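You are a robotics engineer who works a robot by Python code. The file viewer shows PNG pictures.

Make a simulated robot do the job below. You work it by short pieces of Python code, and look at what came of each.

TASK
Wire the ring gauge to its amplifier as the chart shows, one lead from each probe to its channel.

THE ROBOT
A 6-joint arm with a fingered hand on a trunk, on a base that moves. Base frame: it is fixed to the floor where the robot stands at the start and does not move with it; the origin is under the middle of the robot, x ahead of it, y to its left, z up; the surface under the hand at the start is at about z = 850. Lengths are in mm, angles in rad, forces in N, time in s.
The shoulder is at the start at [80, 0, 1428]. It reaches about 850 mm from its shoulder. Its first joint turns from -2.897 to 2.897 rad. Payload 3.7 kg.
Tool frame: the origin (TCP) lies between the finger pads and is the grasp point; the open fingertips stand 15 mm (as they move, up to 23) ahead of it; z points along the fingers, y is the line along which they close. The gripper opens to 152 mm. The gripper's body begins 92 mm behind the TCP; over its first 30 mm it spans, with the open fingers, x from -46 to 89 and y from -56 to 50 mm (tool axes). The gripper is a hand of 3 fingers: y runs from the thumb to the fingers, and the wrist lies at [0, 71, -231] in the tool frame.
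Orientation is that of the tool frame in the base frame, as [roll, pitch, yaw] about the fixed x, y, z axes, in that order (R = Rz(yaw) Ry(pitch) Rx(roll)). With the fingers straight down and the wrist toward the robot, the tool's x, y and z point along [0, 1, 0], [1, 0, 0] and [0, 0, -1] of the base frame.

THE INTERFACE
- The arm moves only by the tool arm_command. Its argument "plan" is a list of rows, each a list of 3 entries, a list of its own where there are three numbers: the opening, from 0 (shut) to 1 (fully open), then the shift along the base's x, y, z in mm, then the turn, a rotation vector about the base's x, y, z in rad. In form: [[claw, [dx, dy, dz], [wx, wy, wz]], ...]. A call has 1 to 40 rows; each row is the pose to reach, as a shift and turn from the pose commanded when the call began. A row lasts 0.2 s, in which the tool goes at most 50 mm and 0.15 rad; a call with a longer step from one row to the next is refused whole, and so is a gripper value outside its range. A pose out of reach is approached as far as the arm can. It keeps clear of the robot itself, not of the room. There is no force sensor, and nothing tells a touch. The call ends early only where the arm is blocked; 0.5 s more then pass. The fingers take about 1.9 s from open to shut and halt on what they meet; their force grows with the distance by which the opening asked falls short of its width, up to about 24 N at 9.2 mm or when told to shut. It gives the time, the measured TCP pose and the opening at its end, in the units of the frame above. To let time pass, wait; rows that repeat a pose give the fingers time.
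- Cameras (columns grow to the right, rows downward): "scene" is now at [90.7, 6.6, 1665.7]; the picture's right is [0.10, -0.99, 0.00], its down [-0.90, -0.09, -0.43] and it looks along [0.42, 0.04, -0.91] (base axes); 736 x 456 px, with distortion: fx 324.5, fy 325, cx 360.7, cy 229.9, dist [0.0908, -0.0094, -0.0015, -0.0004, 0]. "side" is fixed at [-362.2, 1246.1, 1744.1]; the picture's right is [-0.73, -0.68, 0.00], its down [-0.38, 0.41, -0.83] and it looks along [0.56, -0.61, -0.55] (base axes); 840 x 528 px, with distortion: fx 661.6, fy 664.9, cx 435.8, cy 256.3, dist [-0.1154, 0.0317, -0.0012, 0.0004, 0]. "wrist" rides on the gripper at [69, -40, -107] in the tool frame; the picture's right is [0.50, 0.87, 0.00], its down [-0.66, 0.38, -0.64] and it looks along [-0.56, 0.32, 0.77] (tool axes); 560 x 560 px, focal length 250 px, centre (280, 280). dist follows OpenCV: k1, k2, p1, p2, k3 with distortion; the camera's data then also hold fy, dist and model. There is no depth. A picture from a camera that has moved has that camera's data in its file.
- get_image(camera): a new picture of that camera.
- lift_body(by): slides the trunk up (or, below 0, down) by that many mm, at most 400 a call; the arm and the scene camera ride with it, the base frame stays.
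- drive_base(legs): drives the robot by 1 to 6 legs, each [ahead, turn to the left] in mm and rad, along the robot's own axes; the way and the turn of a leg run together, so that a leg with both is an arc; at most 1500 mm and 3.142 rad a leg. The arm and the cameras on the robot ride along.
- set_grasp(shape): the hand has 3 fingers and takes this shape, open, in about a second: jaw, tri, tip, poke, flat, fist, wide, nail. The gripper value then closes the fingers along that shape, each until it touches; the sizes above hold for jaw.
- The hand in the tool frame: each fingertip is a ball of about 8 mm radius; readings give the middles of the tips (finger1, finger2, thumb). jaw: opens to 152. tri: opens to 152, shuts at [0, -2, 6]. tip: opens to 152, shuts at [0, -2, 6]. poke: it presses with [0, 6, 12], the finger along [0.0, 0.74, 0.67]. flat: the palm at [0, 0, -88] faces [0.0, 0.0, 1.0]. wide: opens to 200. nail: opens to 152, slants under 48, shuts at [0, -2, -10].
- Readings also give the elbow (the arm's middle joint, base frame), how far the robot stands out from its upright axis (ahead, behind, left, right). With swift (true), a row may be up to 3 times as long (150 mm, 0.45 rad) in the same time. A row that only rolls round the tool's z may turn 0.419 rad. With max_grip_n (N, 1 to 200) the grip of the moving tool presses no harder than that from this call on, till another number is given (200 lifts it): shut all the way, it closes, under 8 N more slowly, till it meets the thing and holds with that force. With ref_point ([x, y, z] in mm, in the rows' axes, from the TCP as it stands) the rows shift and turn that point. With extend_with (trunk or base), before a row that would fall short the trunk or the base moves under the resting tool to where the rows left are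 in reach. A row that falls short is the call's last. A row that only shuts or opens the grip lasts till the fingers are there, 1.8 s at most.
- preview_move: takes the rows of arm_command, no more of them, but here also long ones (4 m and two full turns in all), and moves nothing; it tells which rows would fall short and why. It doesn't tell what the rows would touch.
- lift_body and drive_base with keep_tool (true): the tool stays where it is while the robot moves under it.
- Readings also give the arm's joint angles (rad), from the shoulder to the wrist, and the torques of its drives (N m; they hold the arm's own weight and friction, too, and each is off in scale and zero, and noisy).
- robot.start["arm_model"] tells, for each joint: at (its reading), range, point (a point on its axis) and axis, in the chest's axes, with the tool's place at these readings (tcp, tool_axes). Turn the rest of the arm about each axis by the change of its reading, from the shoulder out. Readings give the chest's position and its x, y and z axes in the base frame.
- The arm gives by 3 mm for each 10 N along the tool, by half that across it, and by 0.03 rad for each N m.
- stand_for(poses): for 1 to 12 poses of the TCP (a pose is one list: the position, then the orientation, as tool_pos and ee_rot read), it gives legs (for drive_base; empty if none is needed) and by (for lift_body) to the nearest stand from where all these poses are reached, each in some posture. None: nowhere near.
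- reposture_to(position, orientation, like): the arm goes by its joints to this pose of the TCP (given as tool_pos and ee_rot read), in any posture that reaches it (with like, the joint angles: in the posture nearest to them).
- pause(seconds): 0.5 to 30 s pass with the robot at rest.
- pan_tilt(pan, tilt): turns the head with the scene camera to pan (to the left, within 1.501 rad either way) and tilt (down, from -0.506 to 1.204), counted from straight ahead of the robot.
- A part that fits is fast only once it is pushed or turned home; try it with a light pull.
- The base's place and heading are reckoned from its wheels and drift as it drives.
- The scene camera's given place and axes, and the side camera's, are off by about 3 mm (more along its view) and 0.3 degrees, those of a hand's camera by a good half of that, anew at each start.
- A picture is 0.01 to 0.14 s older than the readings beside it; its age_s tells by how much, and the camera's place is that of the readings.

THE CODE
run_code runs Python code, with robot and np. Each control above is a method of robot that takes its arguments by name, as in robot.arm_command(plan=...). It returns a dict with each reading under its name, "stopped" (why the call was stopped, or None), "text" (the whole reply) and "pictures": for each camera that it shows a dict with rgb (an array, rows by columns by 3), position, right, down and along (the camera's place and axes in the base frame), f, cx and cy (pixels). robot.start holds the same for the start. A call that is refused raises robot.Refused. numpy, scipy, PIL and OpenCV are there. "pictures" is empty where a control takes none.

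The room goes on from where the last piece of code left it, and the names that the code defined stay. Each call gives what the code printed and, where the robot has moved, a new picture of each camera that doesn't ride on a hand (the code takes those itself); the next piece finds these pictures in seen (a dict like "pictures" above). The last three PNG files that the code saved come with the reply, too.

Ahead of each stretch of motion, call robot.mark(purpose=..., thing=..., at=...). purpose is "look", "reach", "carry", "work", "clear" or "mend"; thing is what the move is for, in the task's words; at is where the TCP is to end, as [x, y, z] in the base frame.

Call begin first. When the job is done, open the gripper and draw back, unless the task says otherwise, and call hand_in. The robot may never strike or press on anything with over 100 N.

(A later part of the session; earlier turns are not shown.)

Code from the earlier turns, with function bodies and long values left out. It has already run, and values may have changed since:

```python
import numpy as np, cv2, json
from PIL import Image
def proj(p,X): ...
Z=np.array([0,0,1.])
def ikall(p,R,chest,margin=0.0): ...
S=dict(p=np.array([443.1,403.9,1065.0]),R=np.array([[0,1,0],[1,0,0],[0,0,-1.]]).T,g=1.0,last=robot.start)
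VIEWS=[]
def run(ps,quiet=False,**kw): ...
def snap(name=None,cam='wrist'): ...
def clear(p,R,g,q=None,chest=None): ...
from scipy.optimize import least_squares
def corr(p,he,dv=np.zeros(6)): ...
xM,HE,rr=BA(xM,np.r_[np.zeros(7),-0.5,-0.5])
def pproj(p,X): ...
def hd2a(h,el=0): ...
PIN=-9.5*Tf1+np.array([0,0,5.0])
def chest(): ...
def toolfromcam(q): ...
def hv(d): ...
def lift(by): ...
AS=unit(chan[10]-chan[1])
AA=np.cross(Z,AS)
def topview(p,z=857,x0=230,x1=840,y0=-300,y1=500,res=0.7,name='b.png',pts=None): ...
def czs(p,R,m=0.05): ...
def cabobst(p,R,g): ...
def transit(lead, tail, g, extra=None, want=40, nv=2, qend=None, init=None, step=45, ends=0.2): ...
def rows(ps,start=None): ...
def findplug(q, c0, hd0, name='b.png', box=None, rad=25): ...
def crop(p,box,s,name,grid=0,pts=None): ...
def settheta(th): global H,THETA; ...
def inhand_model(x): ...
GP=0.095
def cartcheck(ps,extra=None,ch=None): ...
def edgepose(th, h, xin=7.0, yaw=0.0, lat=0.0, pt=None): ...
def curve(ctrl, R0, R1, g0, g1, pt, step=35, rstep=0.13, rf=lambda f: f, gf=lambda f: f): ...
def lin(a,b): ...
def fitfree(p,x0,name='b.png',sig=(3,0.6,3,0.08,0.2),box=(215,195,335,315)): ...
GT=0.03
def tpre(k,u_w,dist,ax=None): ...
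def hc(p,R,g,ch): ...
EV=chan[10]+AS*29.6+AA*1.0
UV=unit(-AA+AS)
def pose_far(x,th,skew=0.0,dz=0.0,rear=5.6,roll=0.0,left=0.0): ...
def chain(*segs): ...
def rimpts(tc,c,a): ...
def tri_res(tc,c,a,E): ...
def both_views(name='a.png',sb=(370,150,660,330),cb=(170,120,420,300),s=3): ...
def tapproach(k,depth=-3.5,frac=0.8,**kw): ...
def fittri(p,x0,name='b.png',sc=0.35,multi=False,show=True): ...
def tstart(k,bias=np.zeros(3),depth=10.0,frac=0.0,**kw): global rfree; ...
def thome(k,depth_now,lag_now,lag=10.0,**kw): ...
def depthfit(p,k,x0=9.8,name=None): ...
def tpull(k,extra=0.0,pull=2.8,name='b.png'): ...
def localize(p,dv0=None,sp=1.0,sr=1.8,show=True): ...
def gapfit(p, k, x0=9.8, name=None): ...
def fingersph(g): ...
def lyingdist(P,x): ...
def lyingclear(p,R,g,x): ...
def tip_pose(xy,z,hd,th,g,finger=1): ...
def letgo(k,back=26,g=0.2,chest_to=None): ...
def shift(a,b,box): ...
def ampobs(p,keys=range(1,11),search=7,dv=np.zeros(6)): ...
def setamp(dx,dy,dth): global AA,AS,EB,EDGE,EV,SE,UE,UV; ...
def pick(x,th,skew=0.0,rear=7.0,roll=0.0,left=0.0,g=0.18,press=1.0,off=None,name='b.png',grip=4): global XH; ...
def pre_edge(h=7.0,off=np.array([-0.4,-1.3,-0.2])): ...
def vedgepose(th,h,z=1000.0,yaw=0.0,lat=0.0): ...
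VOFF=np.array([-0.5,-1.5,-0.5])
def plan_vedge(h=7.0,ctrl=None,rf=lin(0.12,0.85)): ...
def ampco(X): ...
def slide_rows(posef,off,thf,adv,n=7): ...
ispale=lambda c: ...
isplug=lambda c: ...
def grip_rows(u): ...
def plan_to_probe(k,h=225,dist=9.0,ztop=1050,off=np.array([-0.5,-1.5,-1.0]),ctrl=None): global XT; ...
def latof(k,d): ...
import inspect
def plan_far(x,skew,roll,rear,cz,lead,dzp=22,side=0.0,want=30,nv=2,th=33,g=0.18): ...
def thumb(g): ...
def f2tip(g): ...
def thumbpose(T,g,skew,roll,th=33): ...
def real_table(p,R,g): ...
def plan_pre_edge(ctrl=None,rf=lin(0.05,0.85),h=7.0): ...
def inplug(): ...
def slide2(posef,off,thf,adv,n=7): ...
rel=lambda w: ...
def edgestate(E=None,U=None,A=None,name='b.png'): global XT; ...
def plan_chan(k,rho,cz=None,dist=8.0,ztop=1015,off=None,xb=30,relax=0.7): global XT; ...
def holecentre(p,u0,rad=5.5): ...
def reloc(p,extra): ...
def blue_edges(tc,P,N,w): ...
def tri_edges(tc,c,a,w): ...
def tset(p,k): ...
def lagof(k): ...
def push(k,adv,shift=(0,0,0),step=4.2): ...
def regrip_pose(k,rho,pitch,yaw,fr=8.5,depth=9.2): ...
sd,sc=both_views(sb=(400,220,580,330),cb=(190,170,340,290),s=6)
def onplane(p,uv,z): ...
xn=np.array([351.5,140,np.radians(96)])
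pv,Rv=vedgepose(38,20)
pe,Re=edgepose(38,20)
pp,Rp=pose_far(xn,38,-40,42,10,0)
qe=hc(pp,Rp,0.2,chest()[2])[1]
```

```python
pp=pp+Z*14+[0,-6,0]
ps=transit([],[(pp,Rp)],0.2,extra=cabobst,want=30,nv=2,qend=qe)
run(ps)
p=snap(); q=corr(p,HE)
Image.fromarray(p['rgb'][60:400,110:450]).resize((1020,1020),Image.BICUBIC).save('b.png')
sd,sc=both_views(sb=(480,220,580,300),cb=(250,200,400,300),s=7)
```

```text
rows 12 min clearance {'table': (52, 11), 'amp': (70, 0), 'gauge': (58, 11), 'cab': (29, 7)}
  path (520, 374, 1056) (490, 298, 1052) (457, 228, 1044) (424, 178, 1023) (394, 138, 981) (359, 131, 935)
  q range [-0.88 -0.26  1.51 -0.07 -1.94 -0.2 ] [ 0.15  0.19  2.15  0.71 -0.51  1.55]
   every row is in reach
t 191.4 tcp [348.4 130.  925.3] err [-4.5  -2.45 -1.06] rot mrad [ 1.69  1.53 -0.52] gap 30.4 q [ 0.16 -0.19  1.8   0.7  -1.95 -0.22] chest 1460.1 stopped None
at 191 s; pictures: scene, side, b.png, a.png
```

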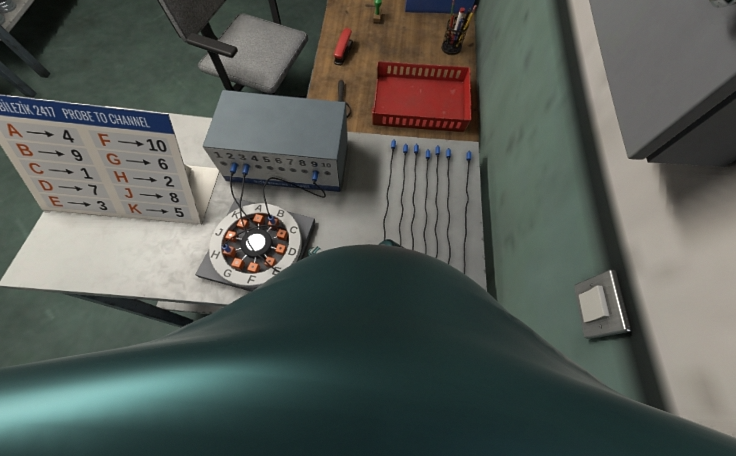

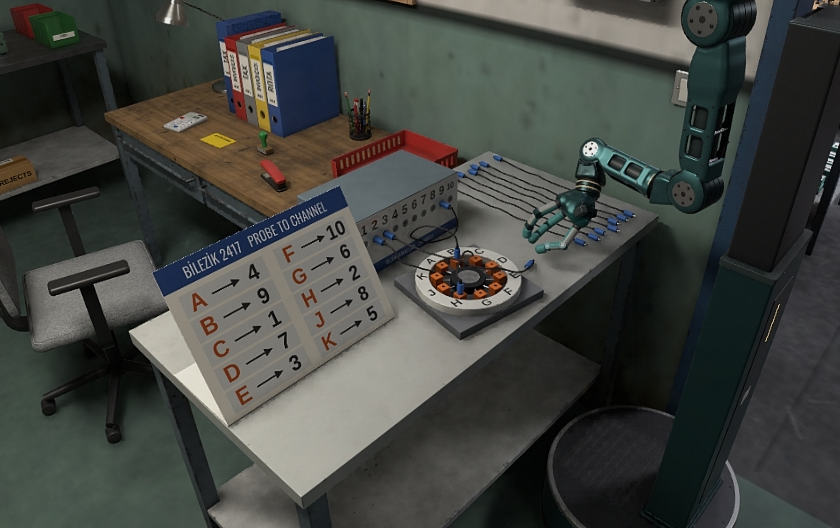

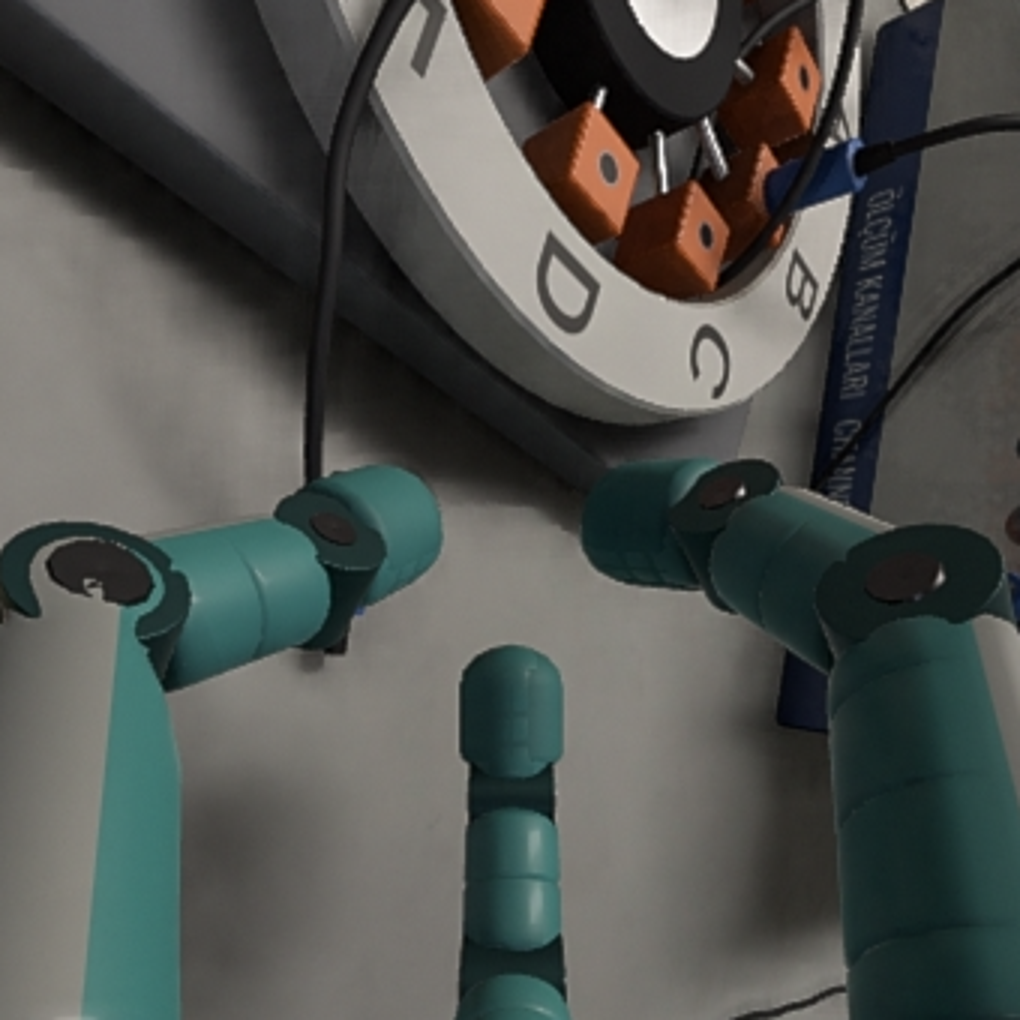

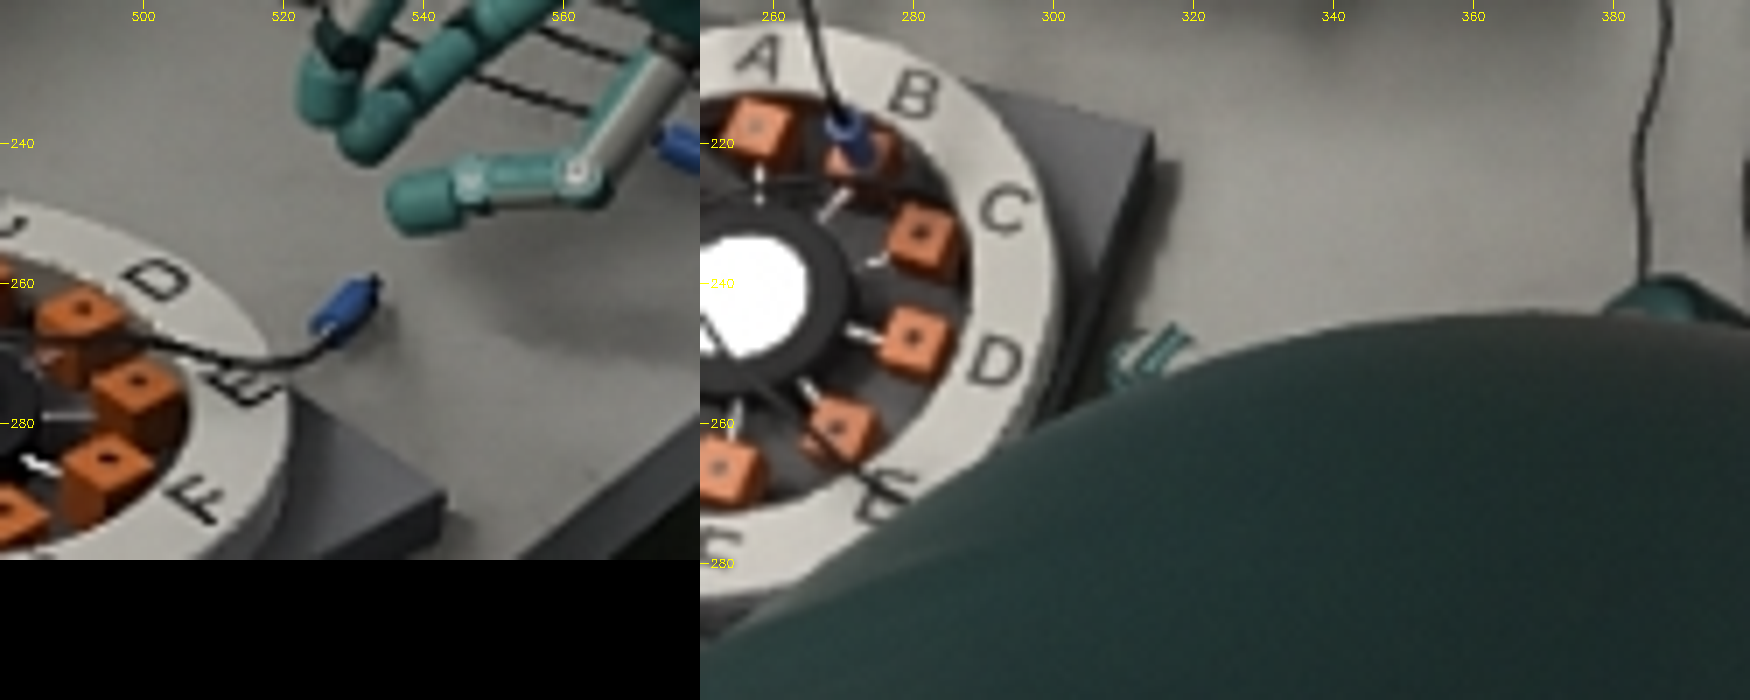

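```python
crop(q,(195,200,255,290),12,'b.png',10); crop(sd,(505,250,545,280),24,'a.png',5)
def tri2(pa,ua,pb,ub,x0):
    f=lambda X:np.r_[(proj(pa,X[None])[0]-ua),(proj(pb,X[None])[0]-ub)]; r=least_squares(f,np.array(x0,float)); return r.x,r.fun.round(1)
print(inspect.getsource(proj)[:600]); print(q.keys())
print(tri2(q,np.array([222,277.5]),sd,np.array([532.8,259.3]),[350,115,857]))
print(onplane(q,np.array([222,277.5]),857),onplane(q,np.array([214,277]),853))
```

```text
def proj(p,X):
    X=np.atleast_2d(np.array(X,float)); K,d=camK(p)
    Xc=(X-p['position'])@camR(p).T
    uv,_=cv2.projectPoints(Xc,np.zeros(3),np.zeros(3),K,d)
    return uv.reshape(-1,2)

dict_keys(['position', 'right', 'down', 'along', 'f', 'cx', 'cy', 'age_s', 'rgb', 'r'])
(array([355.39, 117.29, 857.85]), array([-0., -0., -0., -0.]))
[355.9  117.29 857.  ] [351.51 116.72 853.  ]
at 191 s; pictures: b.png, a.png
```

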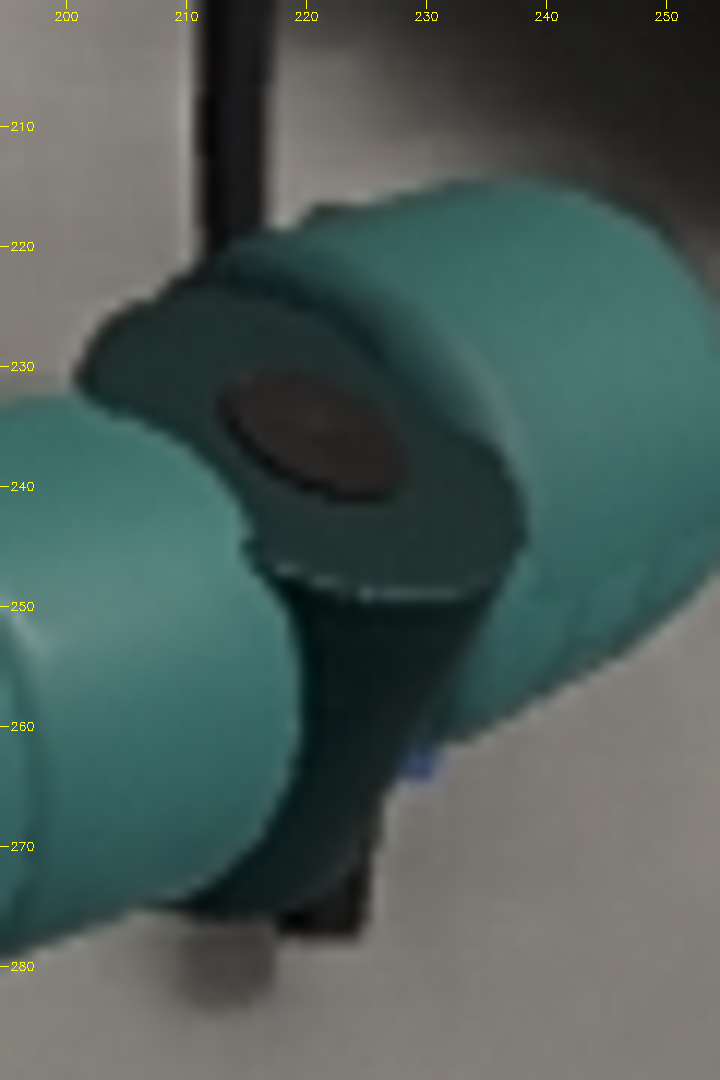

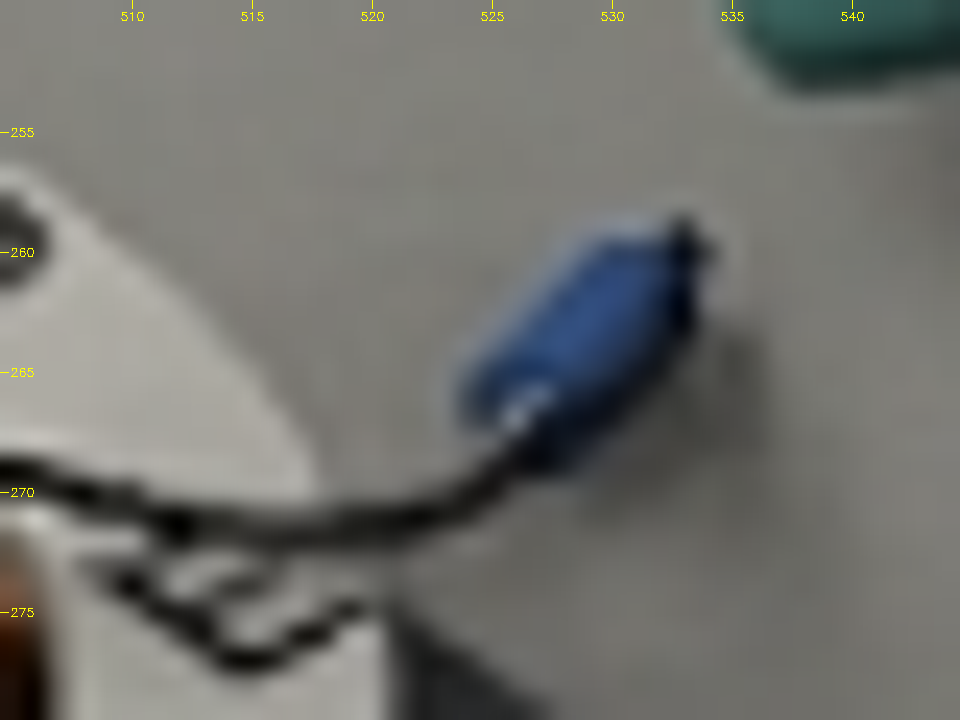

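```python
pt=onplane(q,np.array([222.5,217.5]),857); J=np.array([355.6,117.3,857]); print(pt,np.linalg.norm(pt-J),np.degrees(np.arctan2(*(pt-J)[[1,0]])))
hd=np.arctan2(*(pt-J)[[1,0]]); xn=np.r_[(J+hd2a(hd)*21.5)[:2],hd]; print(xn)
for th in (27,30,33,38):
  settheta(th)
  for sk in (-30,-25,-20,-15,-10):
    o=[]
    for ro in (-5,0,5):
        pg,Rg=pose_far(xn,th,sk,0,7.2,ro); s=ikall(pg,Rg,chest(),0.0); s=[q_ for q_ in s if q_[4]<0]
        o.append(np.round(s[0][[1,4]],2).tolist() if s else None)
    print(th,sk,o,real_table(pg,Rg,0.18)[4:8])
settheta(38)
```

```text
[348.23 160.71 857.  ] 44.02957460442986 99.63849559319402
[352.   138.5    1.74]
27 -30 [[-0.05, -1.81], [-0.0, -1.86], [0.04, -1.91]] [-3.8 -3.5 -0.5  2. ]
27 -25 [[-0.0, -1.85], [0.05, -1.89], [0.1, -1.94]] [-3.8 -3.5 -0.5  2. ]
27 -20 [[0.05, -1.88], [0.1, -1.92], [0.15, -1.96]] [-3.8 -3.5 -0.5  2. ]
27 -15 [[0.1, -1.9], [0.16, -1.93], [0.21, -1.97]] [-3.8 -3.5 -0.5  2. ]
27 -10 [[0.16, -1.92], [0.21, -1.94], [0.27, -1.97]] [-3.8 -3.5 -0.5  2. ]
30 -30 [[-0.06, -1.82], [-0.01, -1.87], [0.03, -1.92]] [-3.7 -2.6  1.3  4.6]
30 -25 [[-0.01, -1.86], [0.04, -1.9], [0.09, -1.95]] [-3.7 -2.6  1.3  4.6]
30 -20 [[0.03, -1.89], [0.09, -1.93], [0.14, -1.97]] [-3.7 -2.6  1.3  4.6]
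30 -15 [[0.08, -1.91], [0.14, -1.95], [0.19, -1.99]] [-3.7 -2.6  1.3  4.6]
30 -10 [[0.13, -1.93], [0.19, -1.96], [0.25, -1.99]] [-3.7 -2.6  1.3  4.6]
33 -30 [[-0.07, -1.83], [-0.02, -1.88], [0.03, -1.94]] [-3.6 -1.6  3.   7.1]
33 -25 [[-0.03, -1.87], [0.03, -1.92], [0.08, -1.97]] [-3.6 -1.6  3.   7.1]
33 -20 [[0.02, -1.9], [0.07, -1.95], [0.13, -1.99]] [-3.6 -1.6  3.   7.1]
33 -15 [[0.07, -1.93], [0.12, -1.97], None] [-3.6 -1.6  3.   7.1]
33 -10 [[0.12, -1.95], [0.17, -1.98], None] [-3.6 -1.6  3.   7.1]
38 -30 [[-0.08, -1.85], [-0.03, -1.9], [0.02, -1.96]] [-3.5 -0.   5.8 11.2]
38 -25 [[-0.04, -1.89], [0.02, -1.94], [0.07, -1.99]] [-3.5 -0.   5.8 11.2]
38 -20 [[0.01, -1.92], [0.06, -1.97], None] [-3.5 -0.   5.8 11.2]
38 -15 [[0.05, -1.95], [0.1, -1.99], None] [-3.5 -0.   5.8 11.2]
38 -10 [[0.09, -1.97], None, None] [-3.5 -0.   5.8 11.2]
at 191 s; pictures: none, as the robot has not moved
```

```python
settheta(33); pp,Rp=pose_far(xn,33,-15,17,7.2,-3); off=np.array([-3.5,-2.3,-1.2])
ps=curve([S['p'],pp-off+[0,-4,14],pp-off],S['R'],Rp,0.2,0.19,np.zeros(3),step=25,rstep=0.13); Q=cartcheck(ps); print(np.round(Q[:,4],3))
print(robot.preview_move(plan=rows(ps))['text'].split('\n')[0])
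run(ps)
p=snap(); xn=findplug(corr(p,HE),xn,xn[2],rad=6)
```

```text
no ik at row 3 [355.99 135.12 892.75]
rows 5 min clearance {'table': (14, 4), 'gauge': (38, 4)}
  path (353, 132, 920) (355, 133, 900) (356, 135, 889)
  q range [ 0.13 -0.14  1.34  0.51 -2.01 -0.81] [ 0.16  0.08  1.74  0.69 -1.96 -0.29]
[-1.96 -1.99 -2.01 -2.01 -2.01]
every row is in reach
t 192.7 tcp [352.7 133.9 885.8] err [-3.33 -2.06 -3.69] rot mrad [ 2.41 -2.84 -1.24] gap 30.4 q [ 0.14  0.07  1.33  0.51 -2.   -0.83] chest 1460.1 stopped None
  plug [351.9  140.89] hd 98.7 (49, 21) 0.117 | free fit [352.54 140.96 856.26] [96.81 -2.16] sd z 0.8
at 193 s; pictures: scene, side, b.png
```

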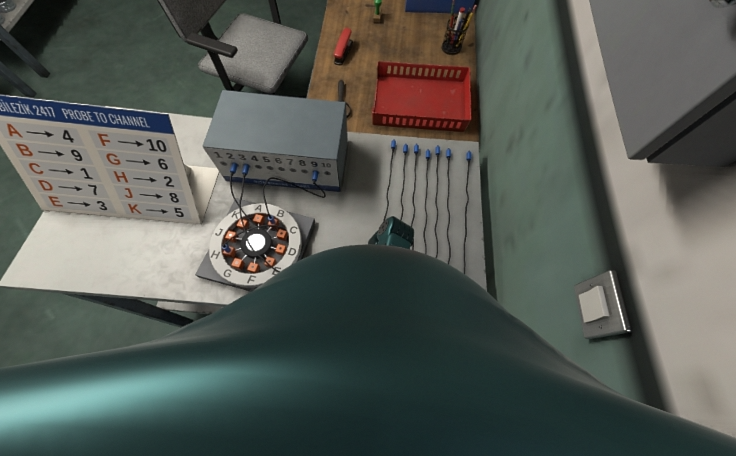

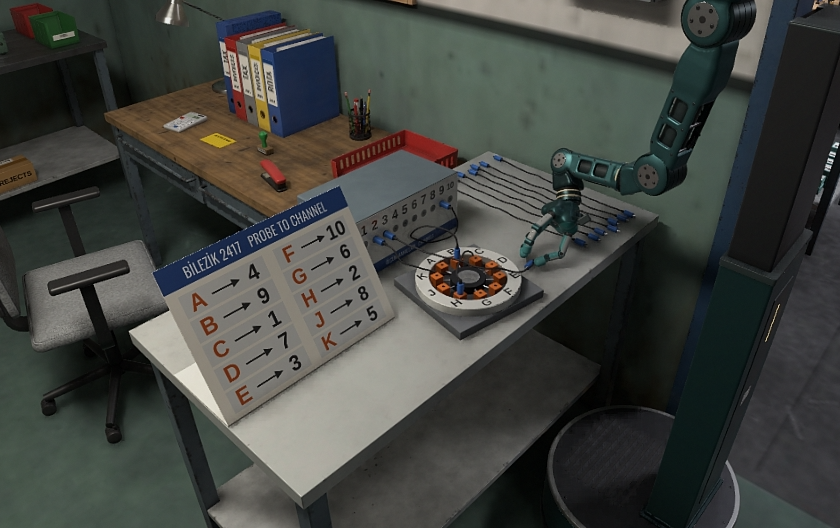

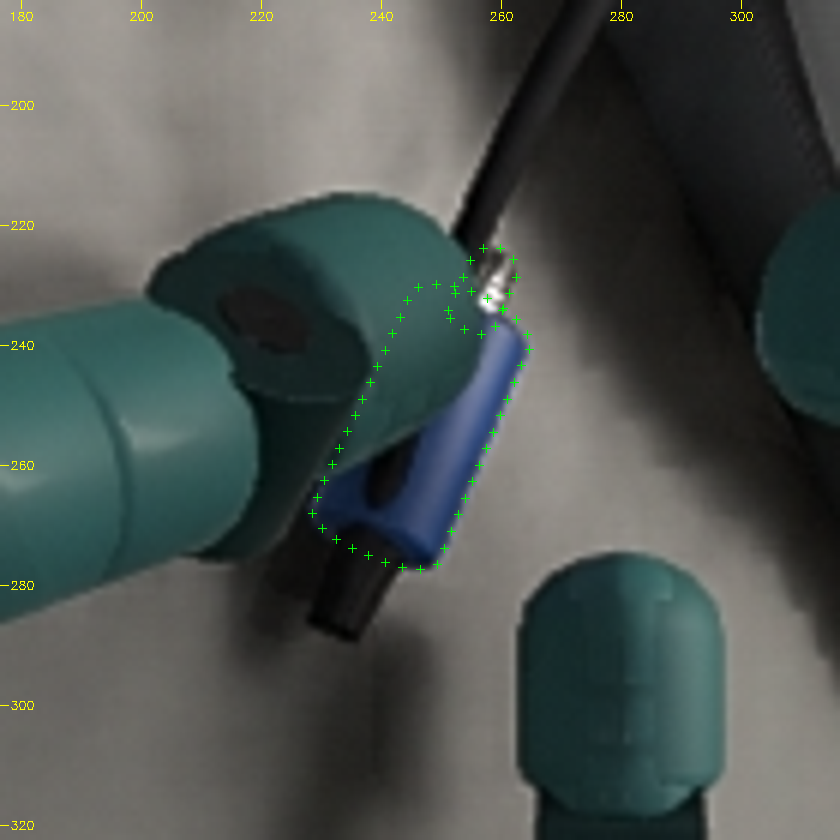

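```python
XH=pick(xn,33,skew=-16,rear=7.6,roll=-2,grip=4); print(inplug())
```

```text
{'table': np.float64(-3.4)} off [-2.31 -1.57 -1.02]
t 194.4 tcp [351.9 134.9 869.5] err [-2.91 -3.1  -1.54] rot mrad [-3.9  -1.99  3.57] gap 22.7 q [ 0.14  0.08  1.25  0.51 -1.94 -0.83] chest 1460.1 stopped None
[[11.3, 7.3, 3.9], [-14.5, 8.1, 4.8], [0.2, -17.0, 3.8]]
  plug [ 6.65  1.4  -2.89] [10.78 -2.39] (56, 16) 0.202 | at tip plane: t -12.5 s -0.2 from rear 4.7 tilt to z 32.2
(np.float64(6.76544548166044), np.float64(2.6071837130091113))
at 194 s; pictures: scene, side, b.png
```

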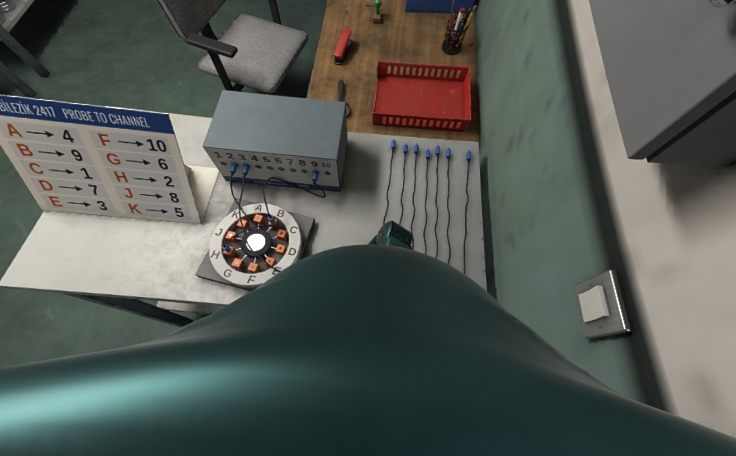

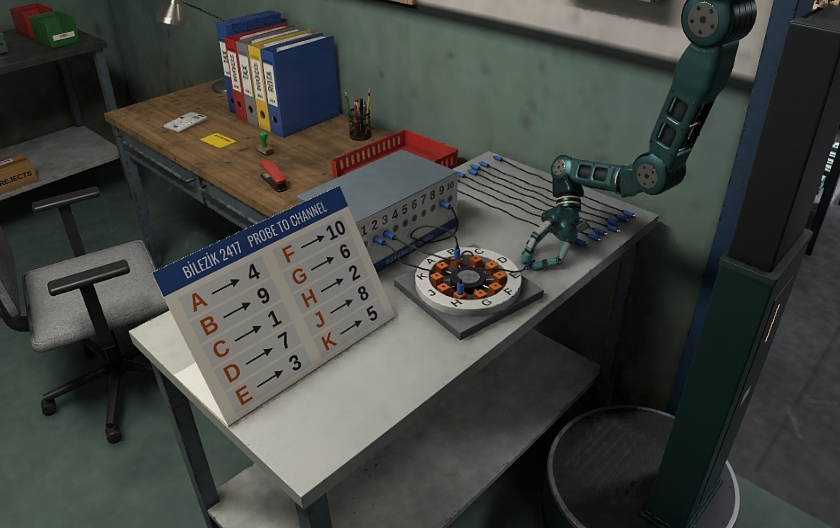

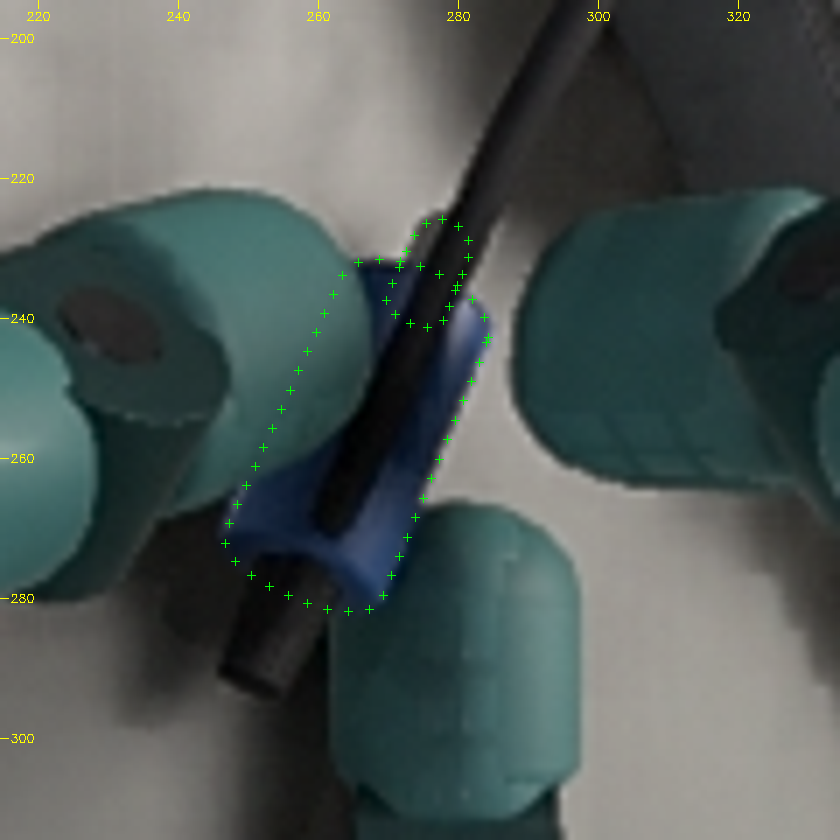

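```python
print(VOFF); VOFF=np.array([-2.5,-2.2,-1.5])
ps=plan_vedge(ctrl=lambda a,b:[a+[12,-3,45],np.array([a[0]+110,a[1]-35,960.]),b+UV*45+Z*0],rf=lin(0.04,0.88))
print(np.round([p_+R_@PIN for p_,R_,_ in ps]))
```

```text
[-0.5 -1.5 -0.5]
rows 20 min clearance {'table': (9, 0), 'amp': (9, 19), 'gauge': (39, 0), 'plugs': (68, 19), 'cab': (44, 0), 'tip': (16, 19)}
  path (358, 136, 881) (369, 133, 898) (386, 127, 915) (408, 119, 931) (433, 111, 946) (461, 103, 960) (489, 95, 973) (516, 90, 984) (542, 87, 992) (568, 90, 998)
  q range [-0.04  0.08  1.31 -0.04 -1.97 -2.63] [ 0.13  0.26  1.76  0.5  -0.97 -0.82]
   amp [99, 99, 99, 99, 99, 99, 99, 99, 99, 99, 95, 87, 81, 75, 66, 55, 44, 34, 23, 8]
   cab [43, 44, 46, 49, 53, 57, 62, 67, 72, 75, 78, 80, 83, 86, 88, 90, 91, 92, 90, 83]
   tip [20, 28, 35, 42, 49, 55, 61, 69, 76, 82, 88, 94, 97, 89, 83, 72, 59, 47, 32, 16]
   gauge [38, 39, 42, 46, 51, 58, 65, 73, 82, 91, 99, 99, 99, 99, 99, 99, 99, 99, 99, 99]
[-1.97 -1.97 -1.97 -1.97 -1.95 -1.93 -1.9  -1.86 -1.82 -1.76 -1.7  -1.62 -1.54 -1.46 -1.36 -1.27 -1.17 -1.07 -0.98 -0.97] [-0.82 -0.9  -0.98 -1.06 -1.15 -1.25 -1.34 -1.44 -1.54 -1.64 -1.74 -1.83 -1.93 -2.04 -2.14 -2.25 -2.38 -2.51 -2.63 -2.61]
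[[ 359.  136.  871.]
 [ 365.  134.  879.]
 [ 372.  132.  888.]
 [ 381.  129.  897.]
 [ 392.  126.  906.]
 [ 403.  123.  915.]
 [ 415.  119.  923.]
 [ 429.  115.  932.]
 [ 442.  111.  940.]
 [ 456.  108.  948.]
 [ 471.  104.  956.]
 [ 485.  101.  963.]
 [ 499.   98.  970.]
 [ 513.   96.  977.]
 [ 526.   95.  982.]
 [ 539.   94.  987.]
 [ 551.   94.  992.]
 [ 562.   94.  996.]
 [ 576.   98.  999.]
 [ 591.  107. 1002.]]
at 194 s; pictures: none, as the robot has not moved
```

```python
robot.mark(purpose='carry',thing='near plug of lead E-3 to the amplifier edge, to seat it in the fingers',at=ps[-1][0].tolist())
run(ps)
def edgelook(E,U,A,name='b.png',box=(180,160,380,360)):
    global XH
    p=snap(); XH=fitfree(p,XH,name=name,sig=(2,0.5,1.5,0.1,0.2)); print(S['last']['fingertips'],np.round(inplug(),1))
    q=corr(p,HE); tp,tR=toolfromcam(q); c,a=inhand_model(XH)[:2]; cw=tp+tR@c; aw=tR@a; LT=np.cross(U,A)
    print('plug centre rel edge: along %.1f up %.1f lat %.1f'%((cw-E)@A,(cw-E)@U,(cw-E)@LT),'axis up %.1f lat %.1f'%(np.degrees(np.arcsin(aw@U)),np.degrees(np.arcsin(aw@LT))),'tcp-cmd',tp-S['p'],'reading-cmd',np.array(S['last']['tool_pos'])-S['p'])
    C=np.r_[EV[:2],1009.6]
    crop(q,box,5,'a.png',20,pproj(q,[C+AA*t for t in np.arange(0,80,4)]+[C-AS*t for t in np.arange(0,60,4)]+[C-Z*t for t in np.arange(0,160,4)]))
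    return tp-S['p']
o=edgelook(np.r_[EV[:2],1009.6],UV,-Z)
```

```text
t 199.0 tcp [581.   96.5 999.7] err [-2.74 -2.62 -1.27] rot mrad [-0.41 -2.22 -4.45] gap 15.5 q [-0.03  0.24  1.65  0.15 -0.96 -2.61] chest 1460.1 stopped None
  plug [2.33 0.05 2.66] [10.19  6.06] (17, 0) 0.308 | at tip plane: t -6.4 s -0.1 from rear 12.5 tilt to z 40.2
[[14.4, 8.7, 6.9], [-12.0, 8.1, 5.8], [0.1, -16.6, 5.4]] [ 2.6 -2.4]
plug centre rel edge: along 10.5 up 20.7 lat -1.6 axis up 8.2 lat -0.6 tcp-cmd [-4.45 -2.45 -0.26] reading-cmd [-2.74 -2.62 -1.27]
at 199 s; pictures: scene, side, b.png, a.png
```

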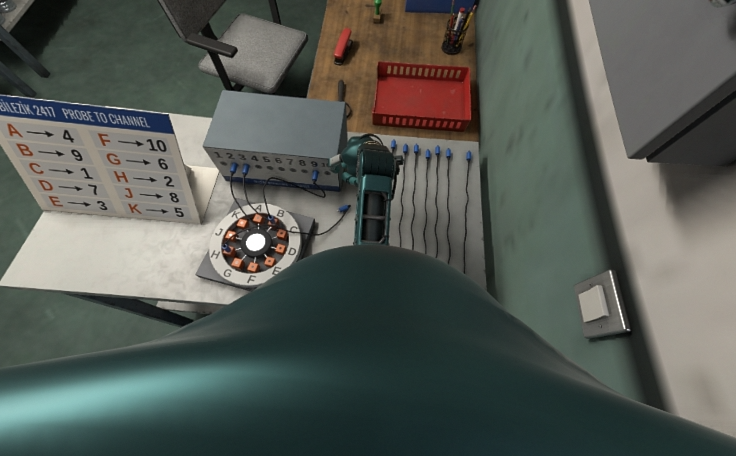

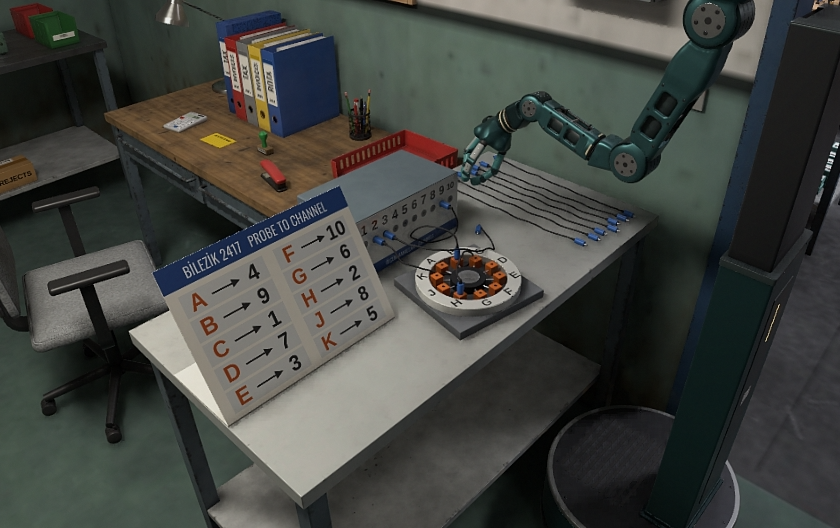

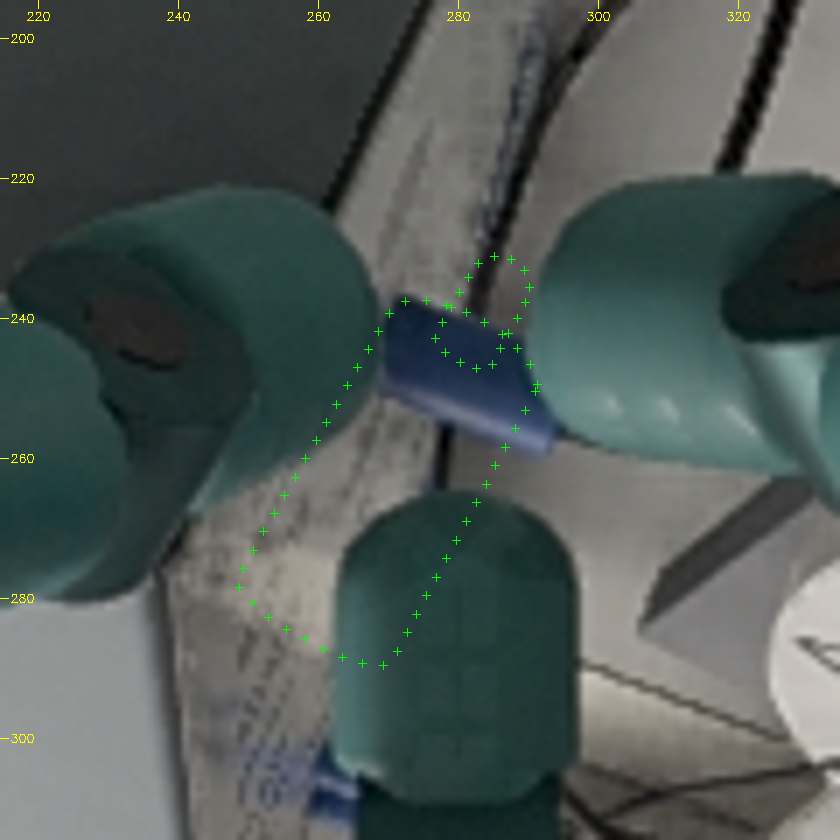

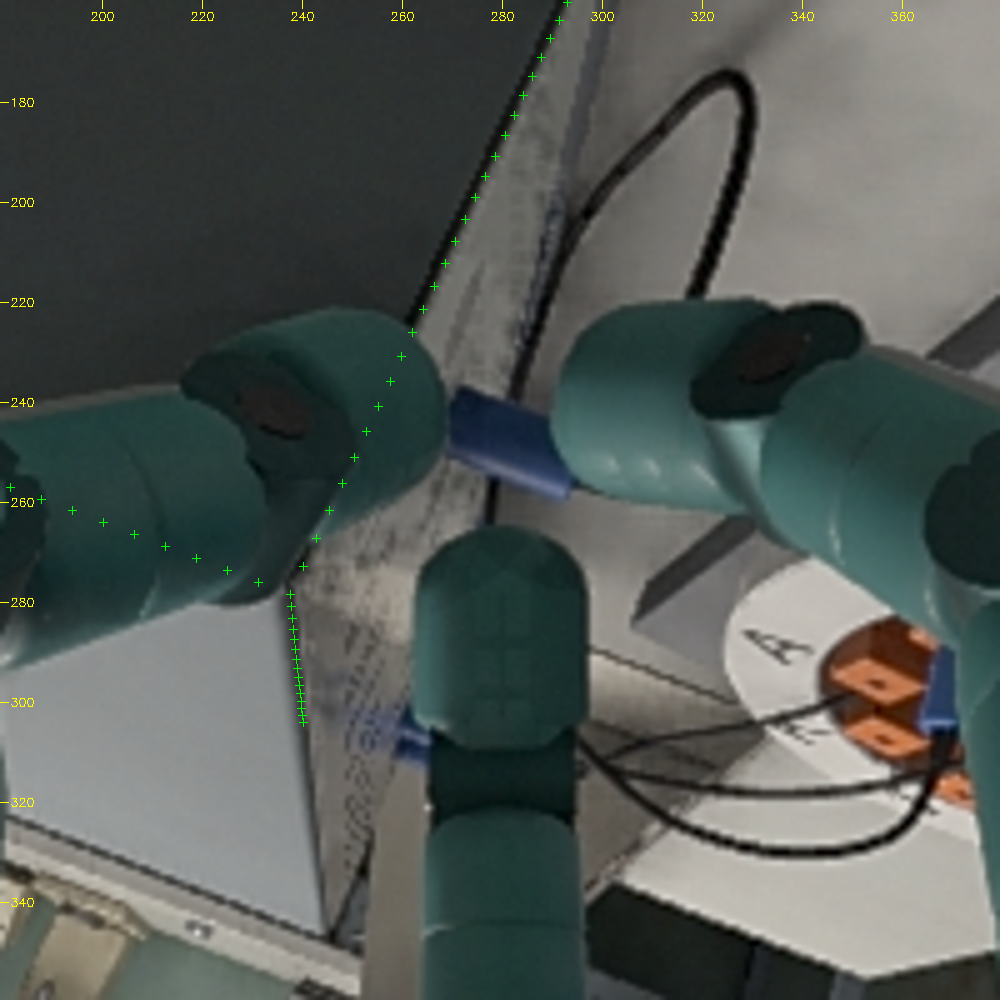

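```python
sd,sc=both_views(sb=(360,190,540,320),cb=(210,150,370,290),s=6)
p=VIEWS[-1]; Image.fromarray(p['rgb']).resize((1120,1120),Image.BICUBIC).save('b.png')
print(onplane(sc,np.array([345,208.5]),857),onplane(sd,np.array([478,230]),857))
```

```text
[540.1   92.37 857.  ] [538.88 101.72 857.  ]
at 200 s; pictures: b.png
```

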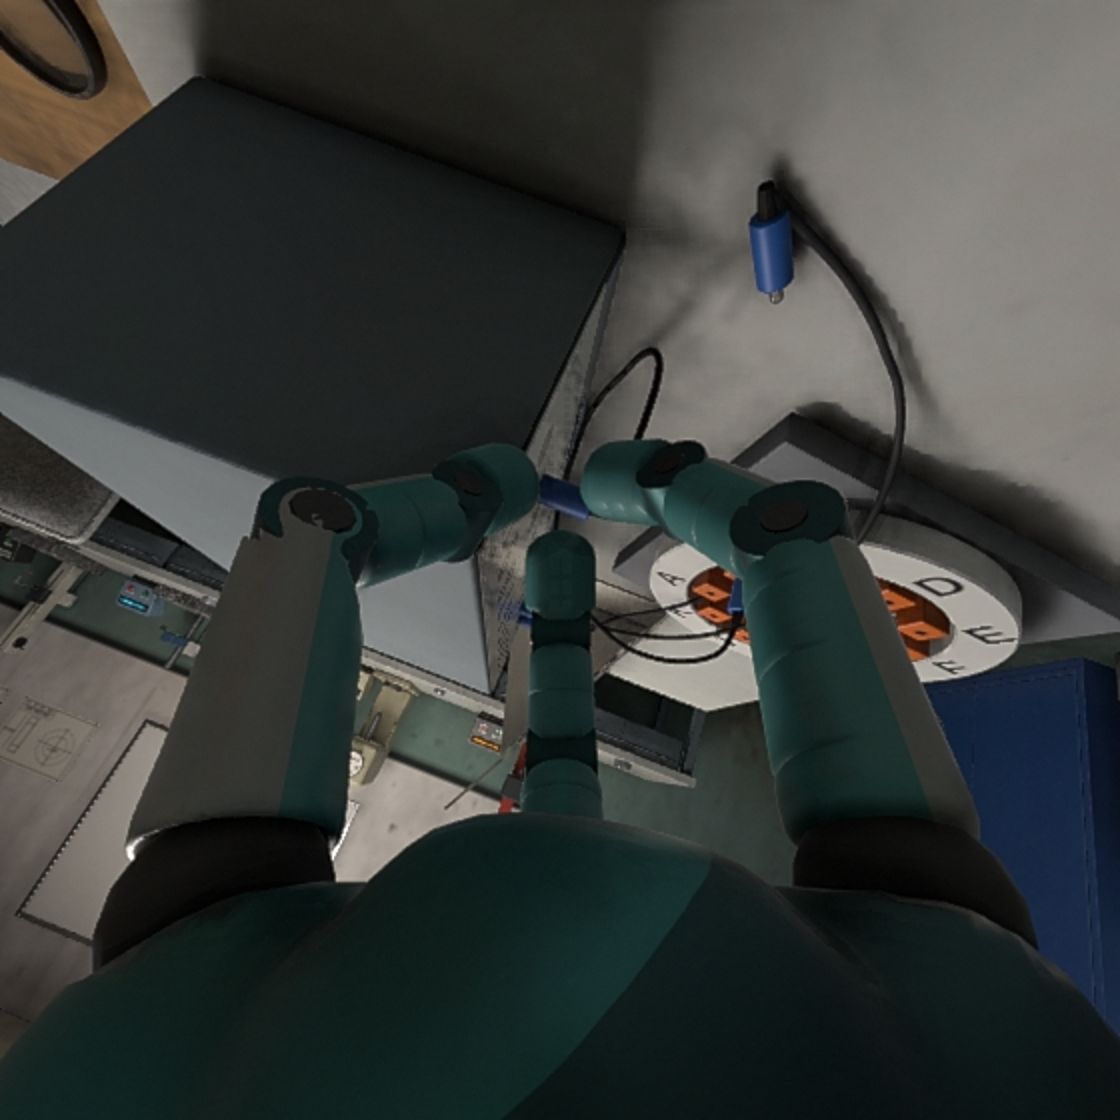

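```python
q=corr(p,HE); a_=onplane(q,np.array([383.5,92]),857); b_=onplane(q,np.array([388,150]),857); hd=np.arctan2(*(b_-a_)[[1,0]]); print(a_,b_,np.degrees(hd))
xn=findplug(q,0.5*(a_+b_),hd,rad=5)
sd,sc=both_views(sb=(360,190,540,320),cb=(210,150,370,290),s=6)
```

```text
[556.68  79.83 857.  ] [532.66 117.49 857.  ] 122.52731625155515
  plug [544.69  99.46] hd 123.3 (79, 14) 0.104 | free fit [544.38 100.28 856.23] [122.28  -5.4 ] sd z 1.2
at 200 s; pictures: b.png
```

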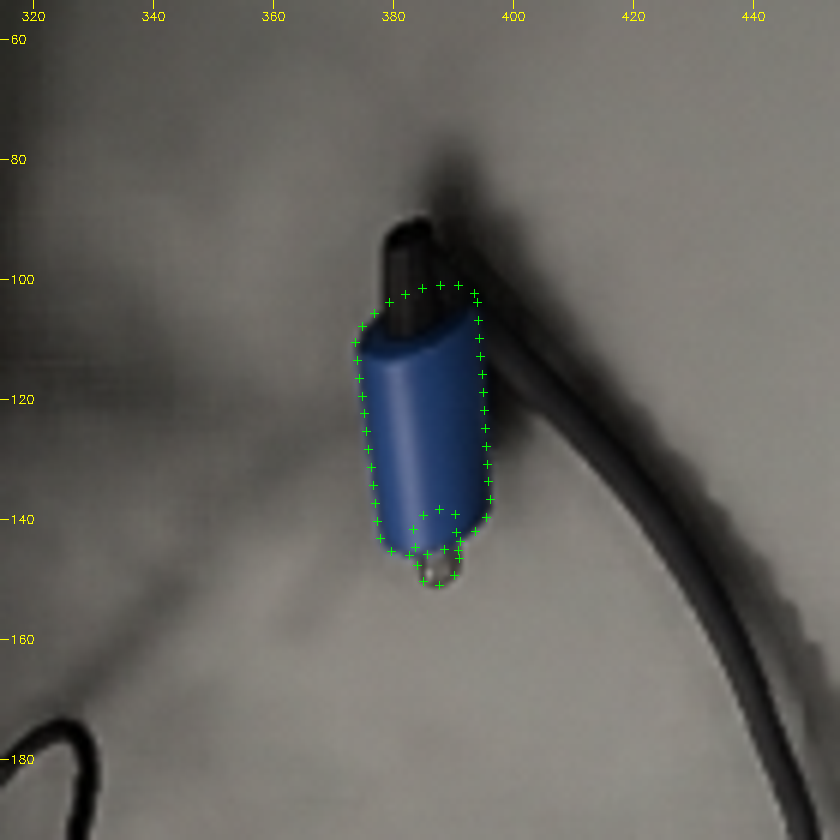

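```python
sd,sc=both_views(sb=(360,190,540,320),cb=(210,150,370,290),s=5)
for th in (33,38,45):
  settheta(th)
  for sk in (-30,-20,-10,0,10):
    pg,Rg=pose_far(xn,th,sk,0,7.2,0); s=ikall(pg,Rg,chest(),0.0)
    c=clear(pg,Rg,0.18)
    print(th,sk,czs(pg,Rg,0.01),[np.round(q_,2).tolist() for q_ in s if q_[4]<0],{k:round(float(v),1) for k,v in c.items() if v<30})
settheta(33)
print(np.round([onplane(q,np.array(u,float),852.3) for u in ((395,103),(405,115),(420,133),(435,155),(449,190))]))
```

```text
33 -30 (1290, 1290) [] {'table': -3.2, 'amp': 27.9}
33 -20 None [] {'table': -3.2, 'amp': 26.1}
33 -10 None [] {'table': -3.2, 'amp': 20.2}
33 0 None [] {'table': -3.2, 'amp': 14.7}
33 10 None [] {'table': -3.2, 'amp': 10.0}
38 -30 (1310, 1310) [] {'table': -3.0, 'amp': 28.0}
38 -20 None [] {'table': -3.0, 'amp': 26.1}
38 -10 None [] {'table': -3.0, 'amp': 20.1}
38 0 None [] {'table': -3.0, 'amp': 14.7}
38 10 None [] {'table': -3.0, 'amp': 9.5}
45 -30 None [] {'table': -2.8, 'amp': 28.2}
45 -20 (1290, 1290) [] {'table': -2.8, 'amp': 25.9}
45 -10 None [] {'table': -2.8, 'amp': 19.8}
45 0 None [] {'table': -2.8, 'amp': 14.5}
45 10 None [] {'table': -2.8, 'amp': 8.7}
[[545.  86. 852.]
 [535.  91. 852.]
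 [517.  99. 852.]
 [497. 111. 852.]
 [465. 136. 852.]]
at 200 s; pictures: a.png
```

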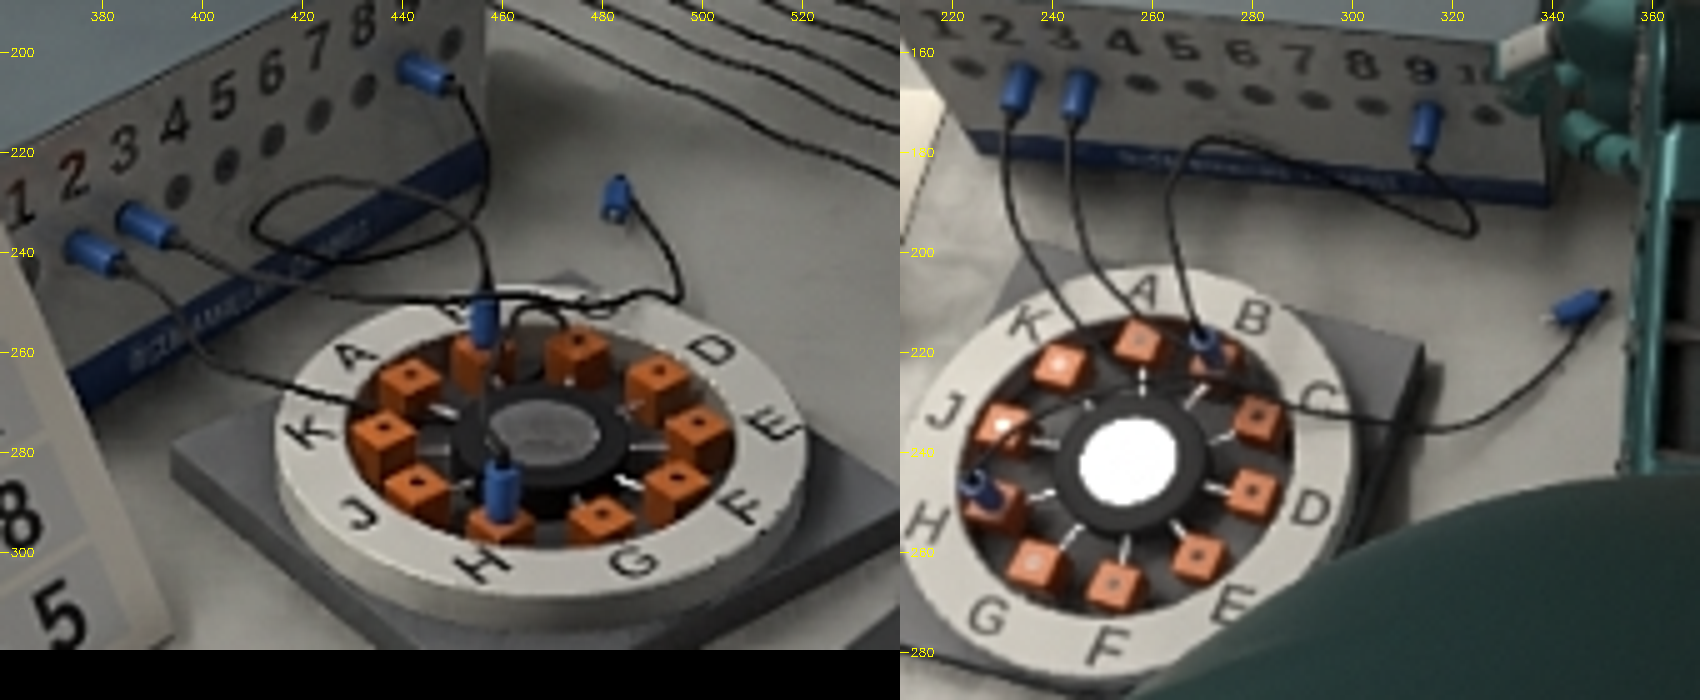

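```python
for th in (48,52,56,60):
  settheta(th)
  for sk in (-25,-18,-10):
   for ro in (0,-6):
    pg,Rg=pose_far(xn,th,sk,0,7.2,ro); zz=[cz for cz in range(1100,1480,20) if [q_ for q_ in ikall(pg,Rg,np.array([0,0,cz]),0.01) if q_[4]<0]]
    best=min([(abs(q_[4]),cz,q_[2]) for cz in zz for q_ in ikall(pg,Rg,np.array([0,0,cz]),0.01) if q_[4]<0],default=None)
    f1=pg+Rg@(15.2*hv(30)+[0,0,5.5]); 
    print(th,sk,ro,(zz[0],zz[-1]) if zz else None,best and np.round(best,2),'f1 clear %.1f'%(lyingdist(f1[None],xn)[0]-8))
settheta(33)
```

```text
48 -25 0 None None f1 clear 5.7
48 -25 -6 (1360, 1360) [   1.93 1360.      0.56] f1 clear 6.7
48 -18 0 None None f1 clear 5.0
48 -18 -6 (1340, 1340) [   1.95 1340.      0.49] f1 clear 6.1
48 -10 0 (1260, 1260) [   1.97 1260.      0.1 ] f1 clear 4.4
48 -10 -6 (1320, 1320) [   1.81 1320.      0.15] f1 clear 5.7
52 -25 0 (1340, 1340) [   1.82 1340.      0.14] f1 clear 4.7
52 -25 -6 (1360, 1380) [   1.85 1380.      0.49] f1 clear 5.6
52 -18 0 None None f1 clear 3.8
52 -18 -6 (1360, 1360) [   1.89 1360.      0.46] f1 clear 4.9
52 -10 0 (1280, 1280) [   1.89 1280.      0.05] f1 clear 3.2
52 -10 -6 (1340, 1340) [   1.73 1340.      0.1 ] f1 clear 4.5
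56 -25 0 None None f1 clear 3.6
56 -25 -6 (1380, 1400) [   1.61 1400.      0.13] f1 clear 4.5
56 -18 0 None None f1 clear 2.6
56 -18 -6 (1360, 1380) [   1.63 1380.      0.08] f1 clear 3.7
56 -10 0 None None f1 clear 1.9
56 -10 -6 (1340, 1360) [   1.68 1360.      0.1 ] f1 clear 3.2
60 -25 0 (1360, 1360) [   1.77 1360.      0.11] f1 clear 2.5
60 -25 -6 (1380, 1400) [   1.83 1400.      0.52] f1 clear 3.4
60 -18 0 (1340, 1340) [   1.77 1340.      0.06] f1 clear 1.5
60 -18 -6 (1380, 1380) [   1.89 1380.      0.57] f1 clear 2.5
60 -10 0 (1320, 1320) [   1.8  1320.      0.05] f1 clear 0.7
60 -10 -6 (1360, 1380) [   1.68 1380.      0.18] f1 clear 2.0
at 200 s; pictures: none, as the robot has not moved
```

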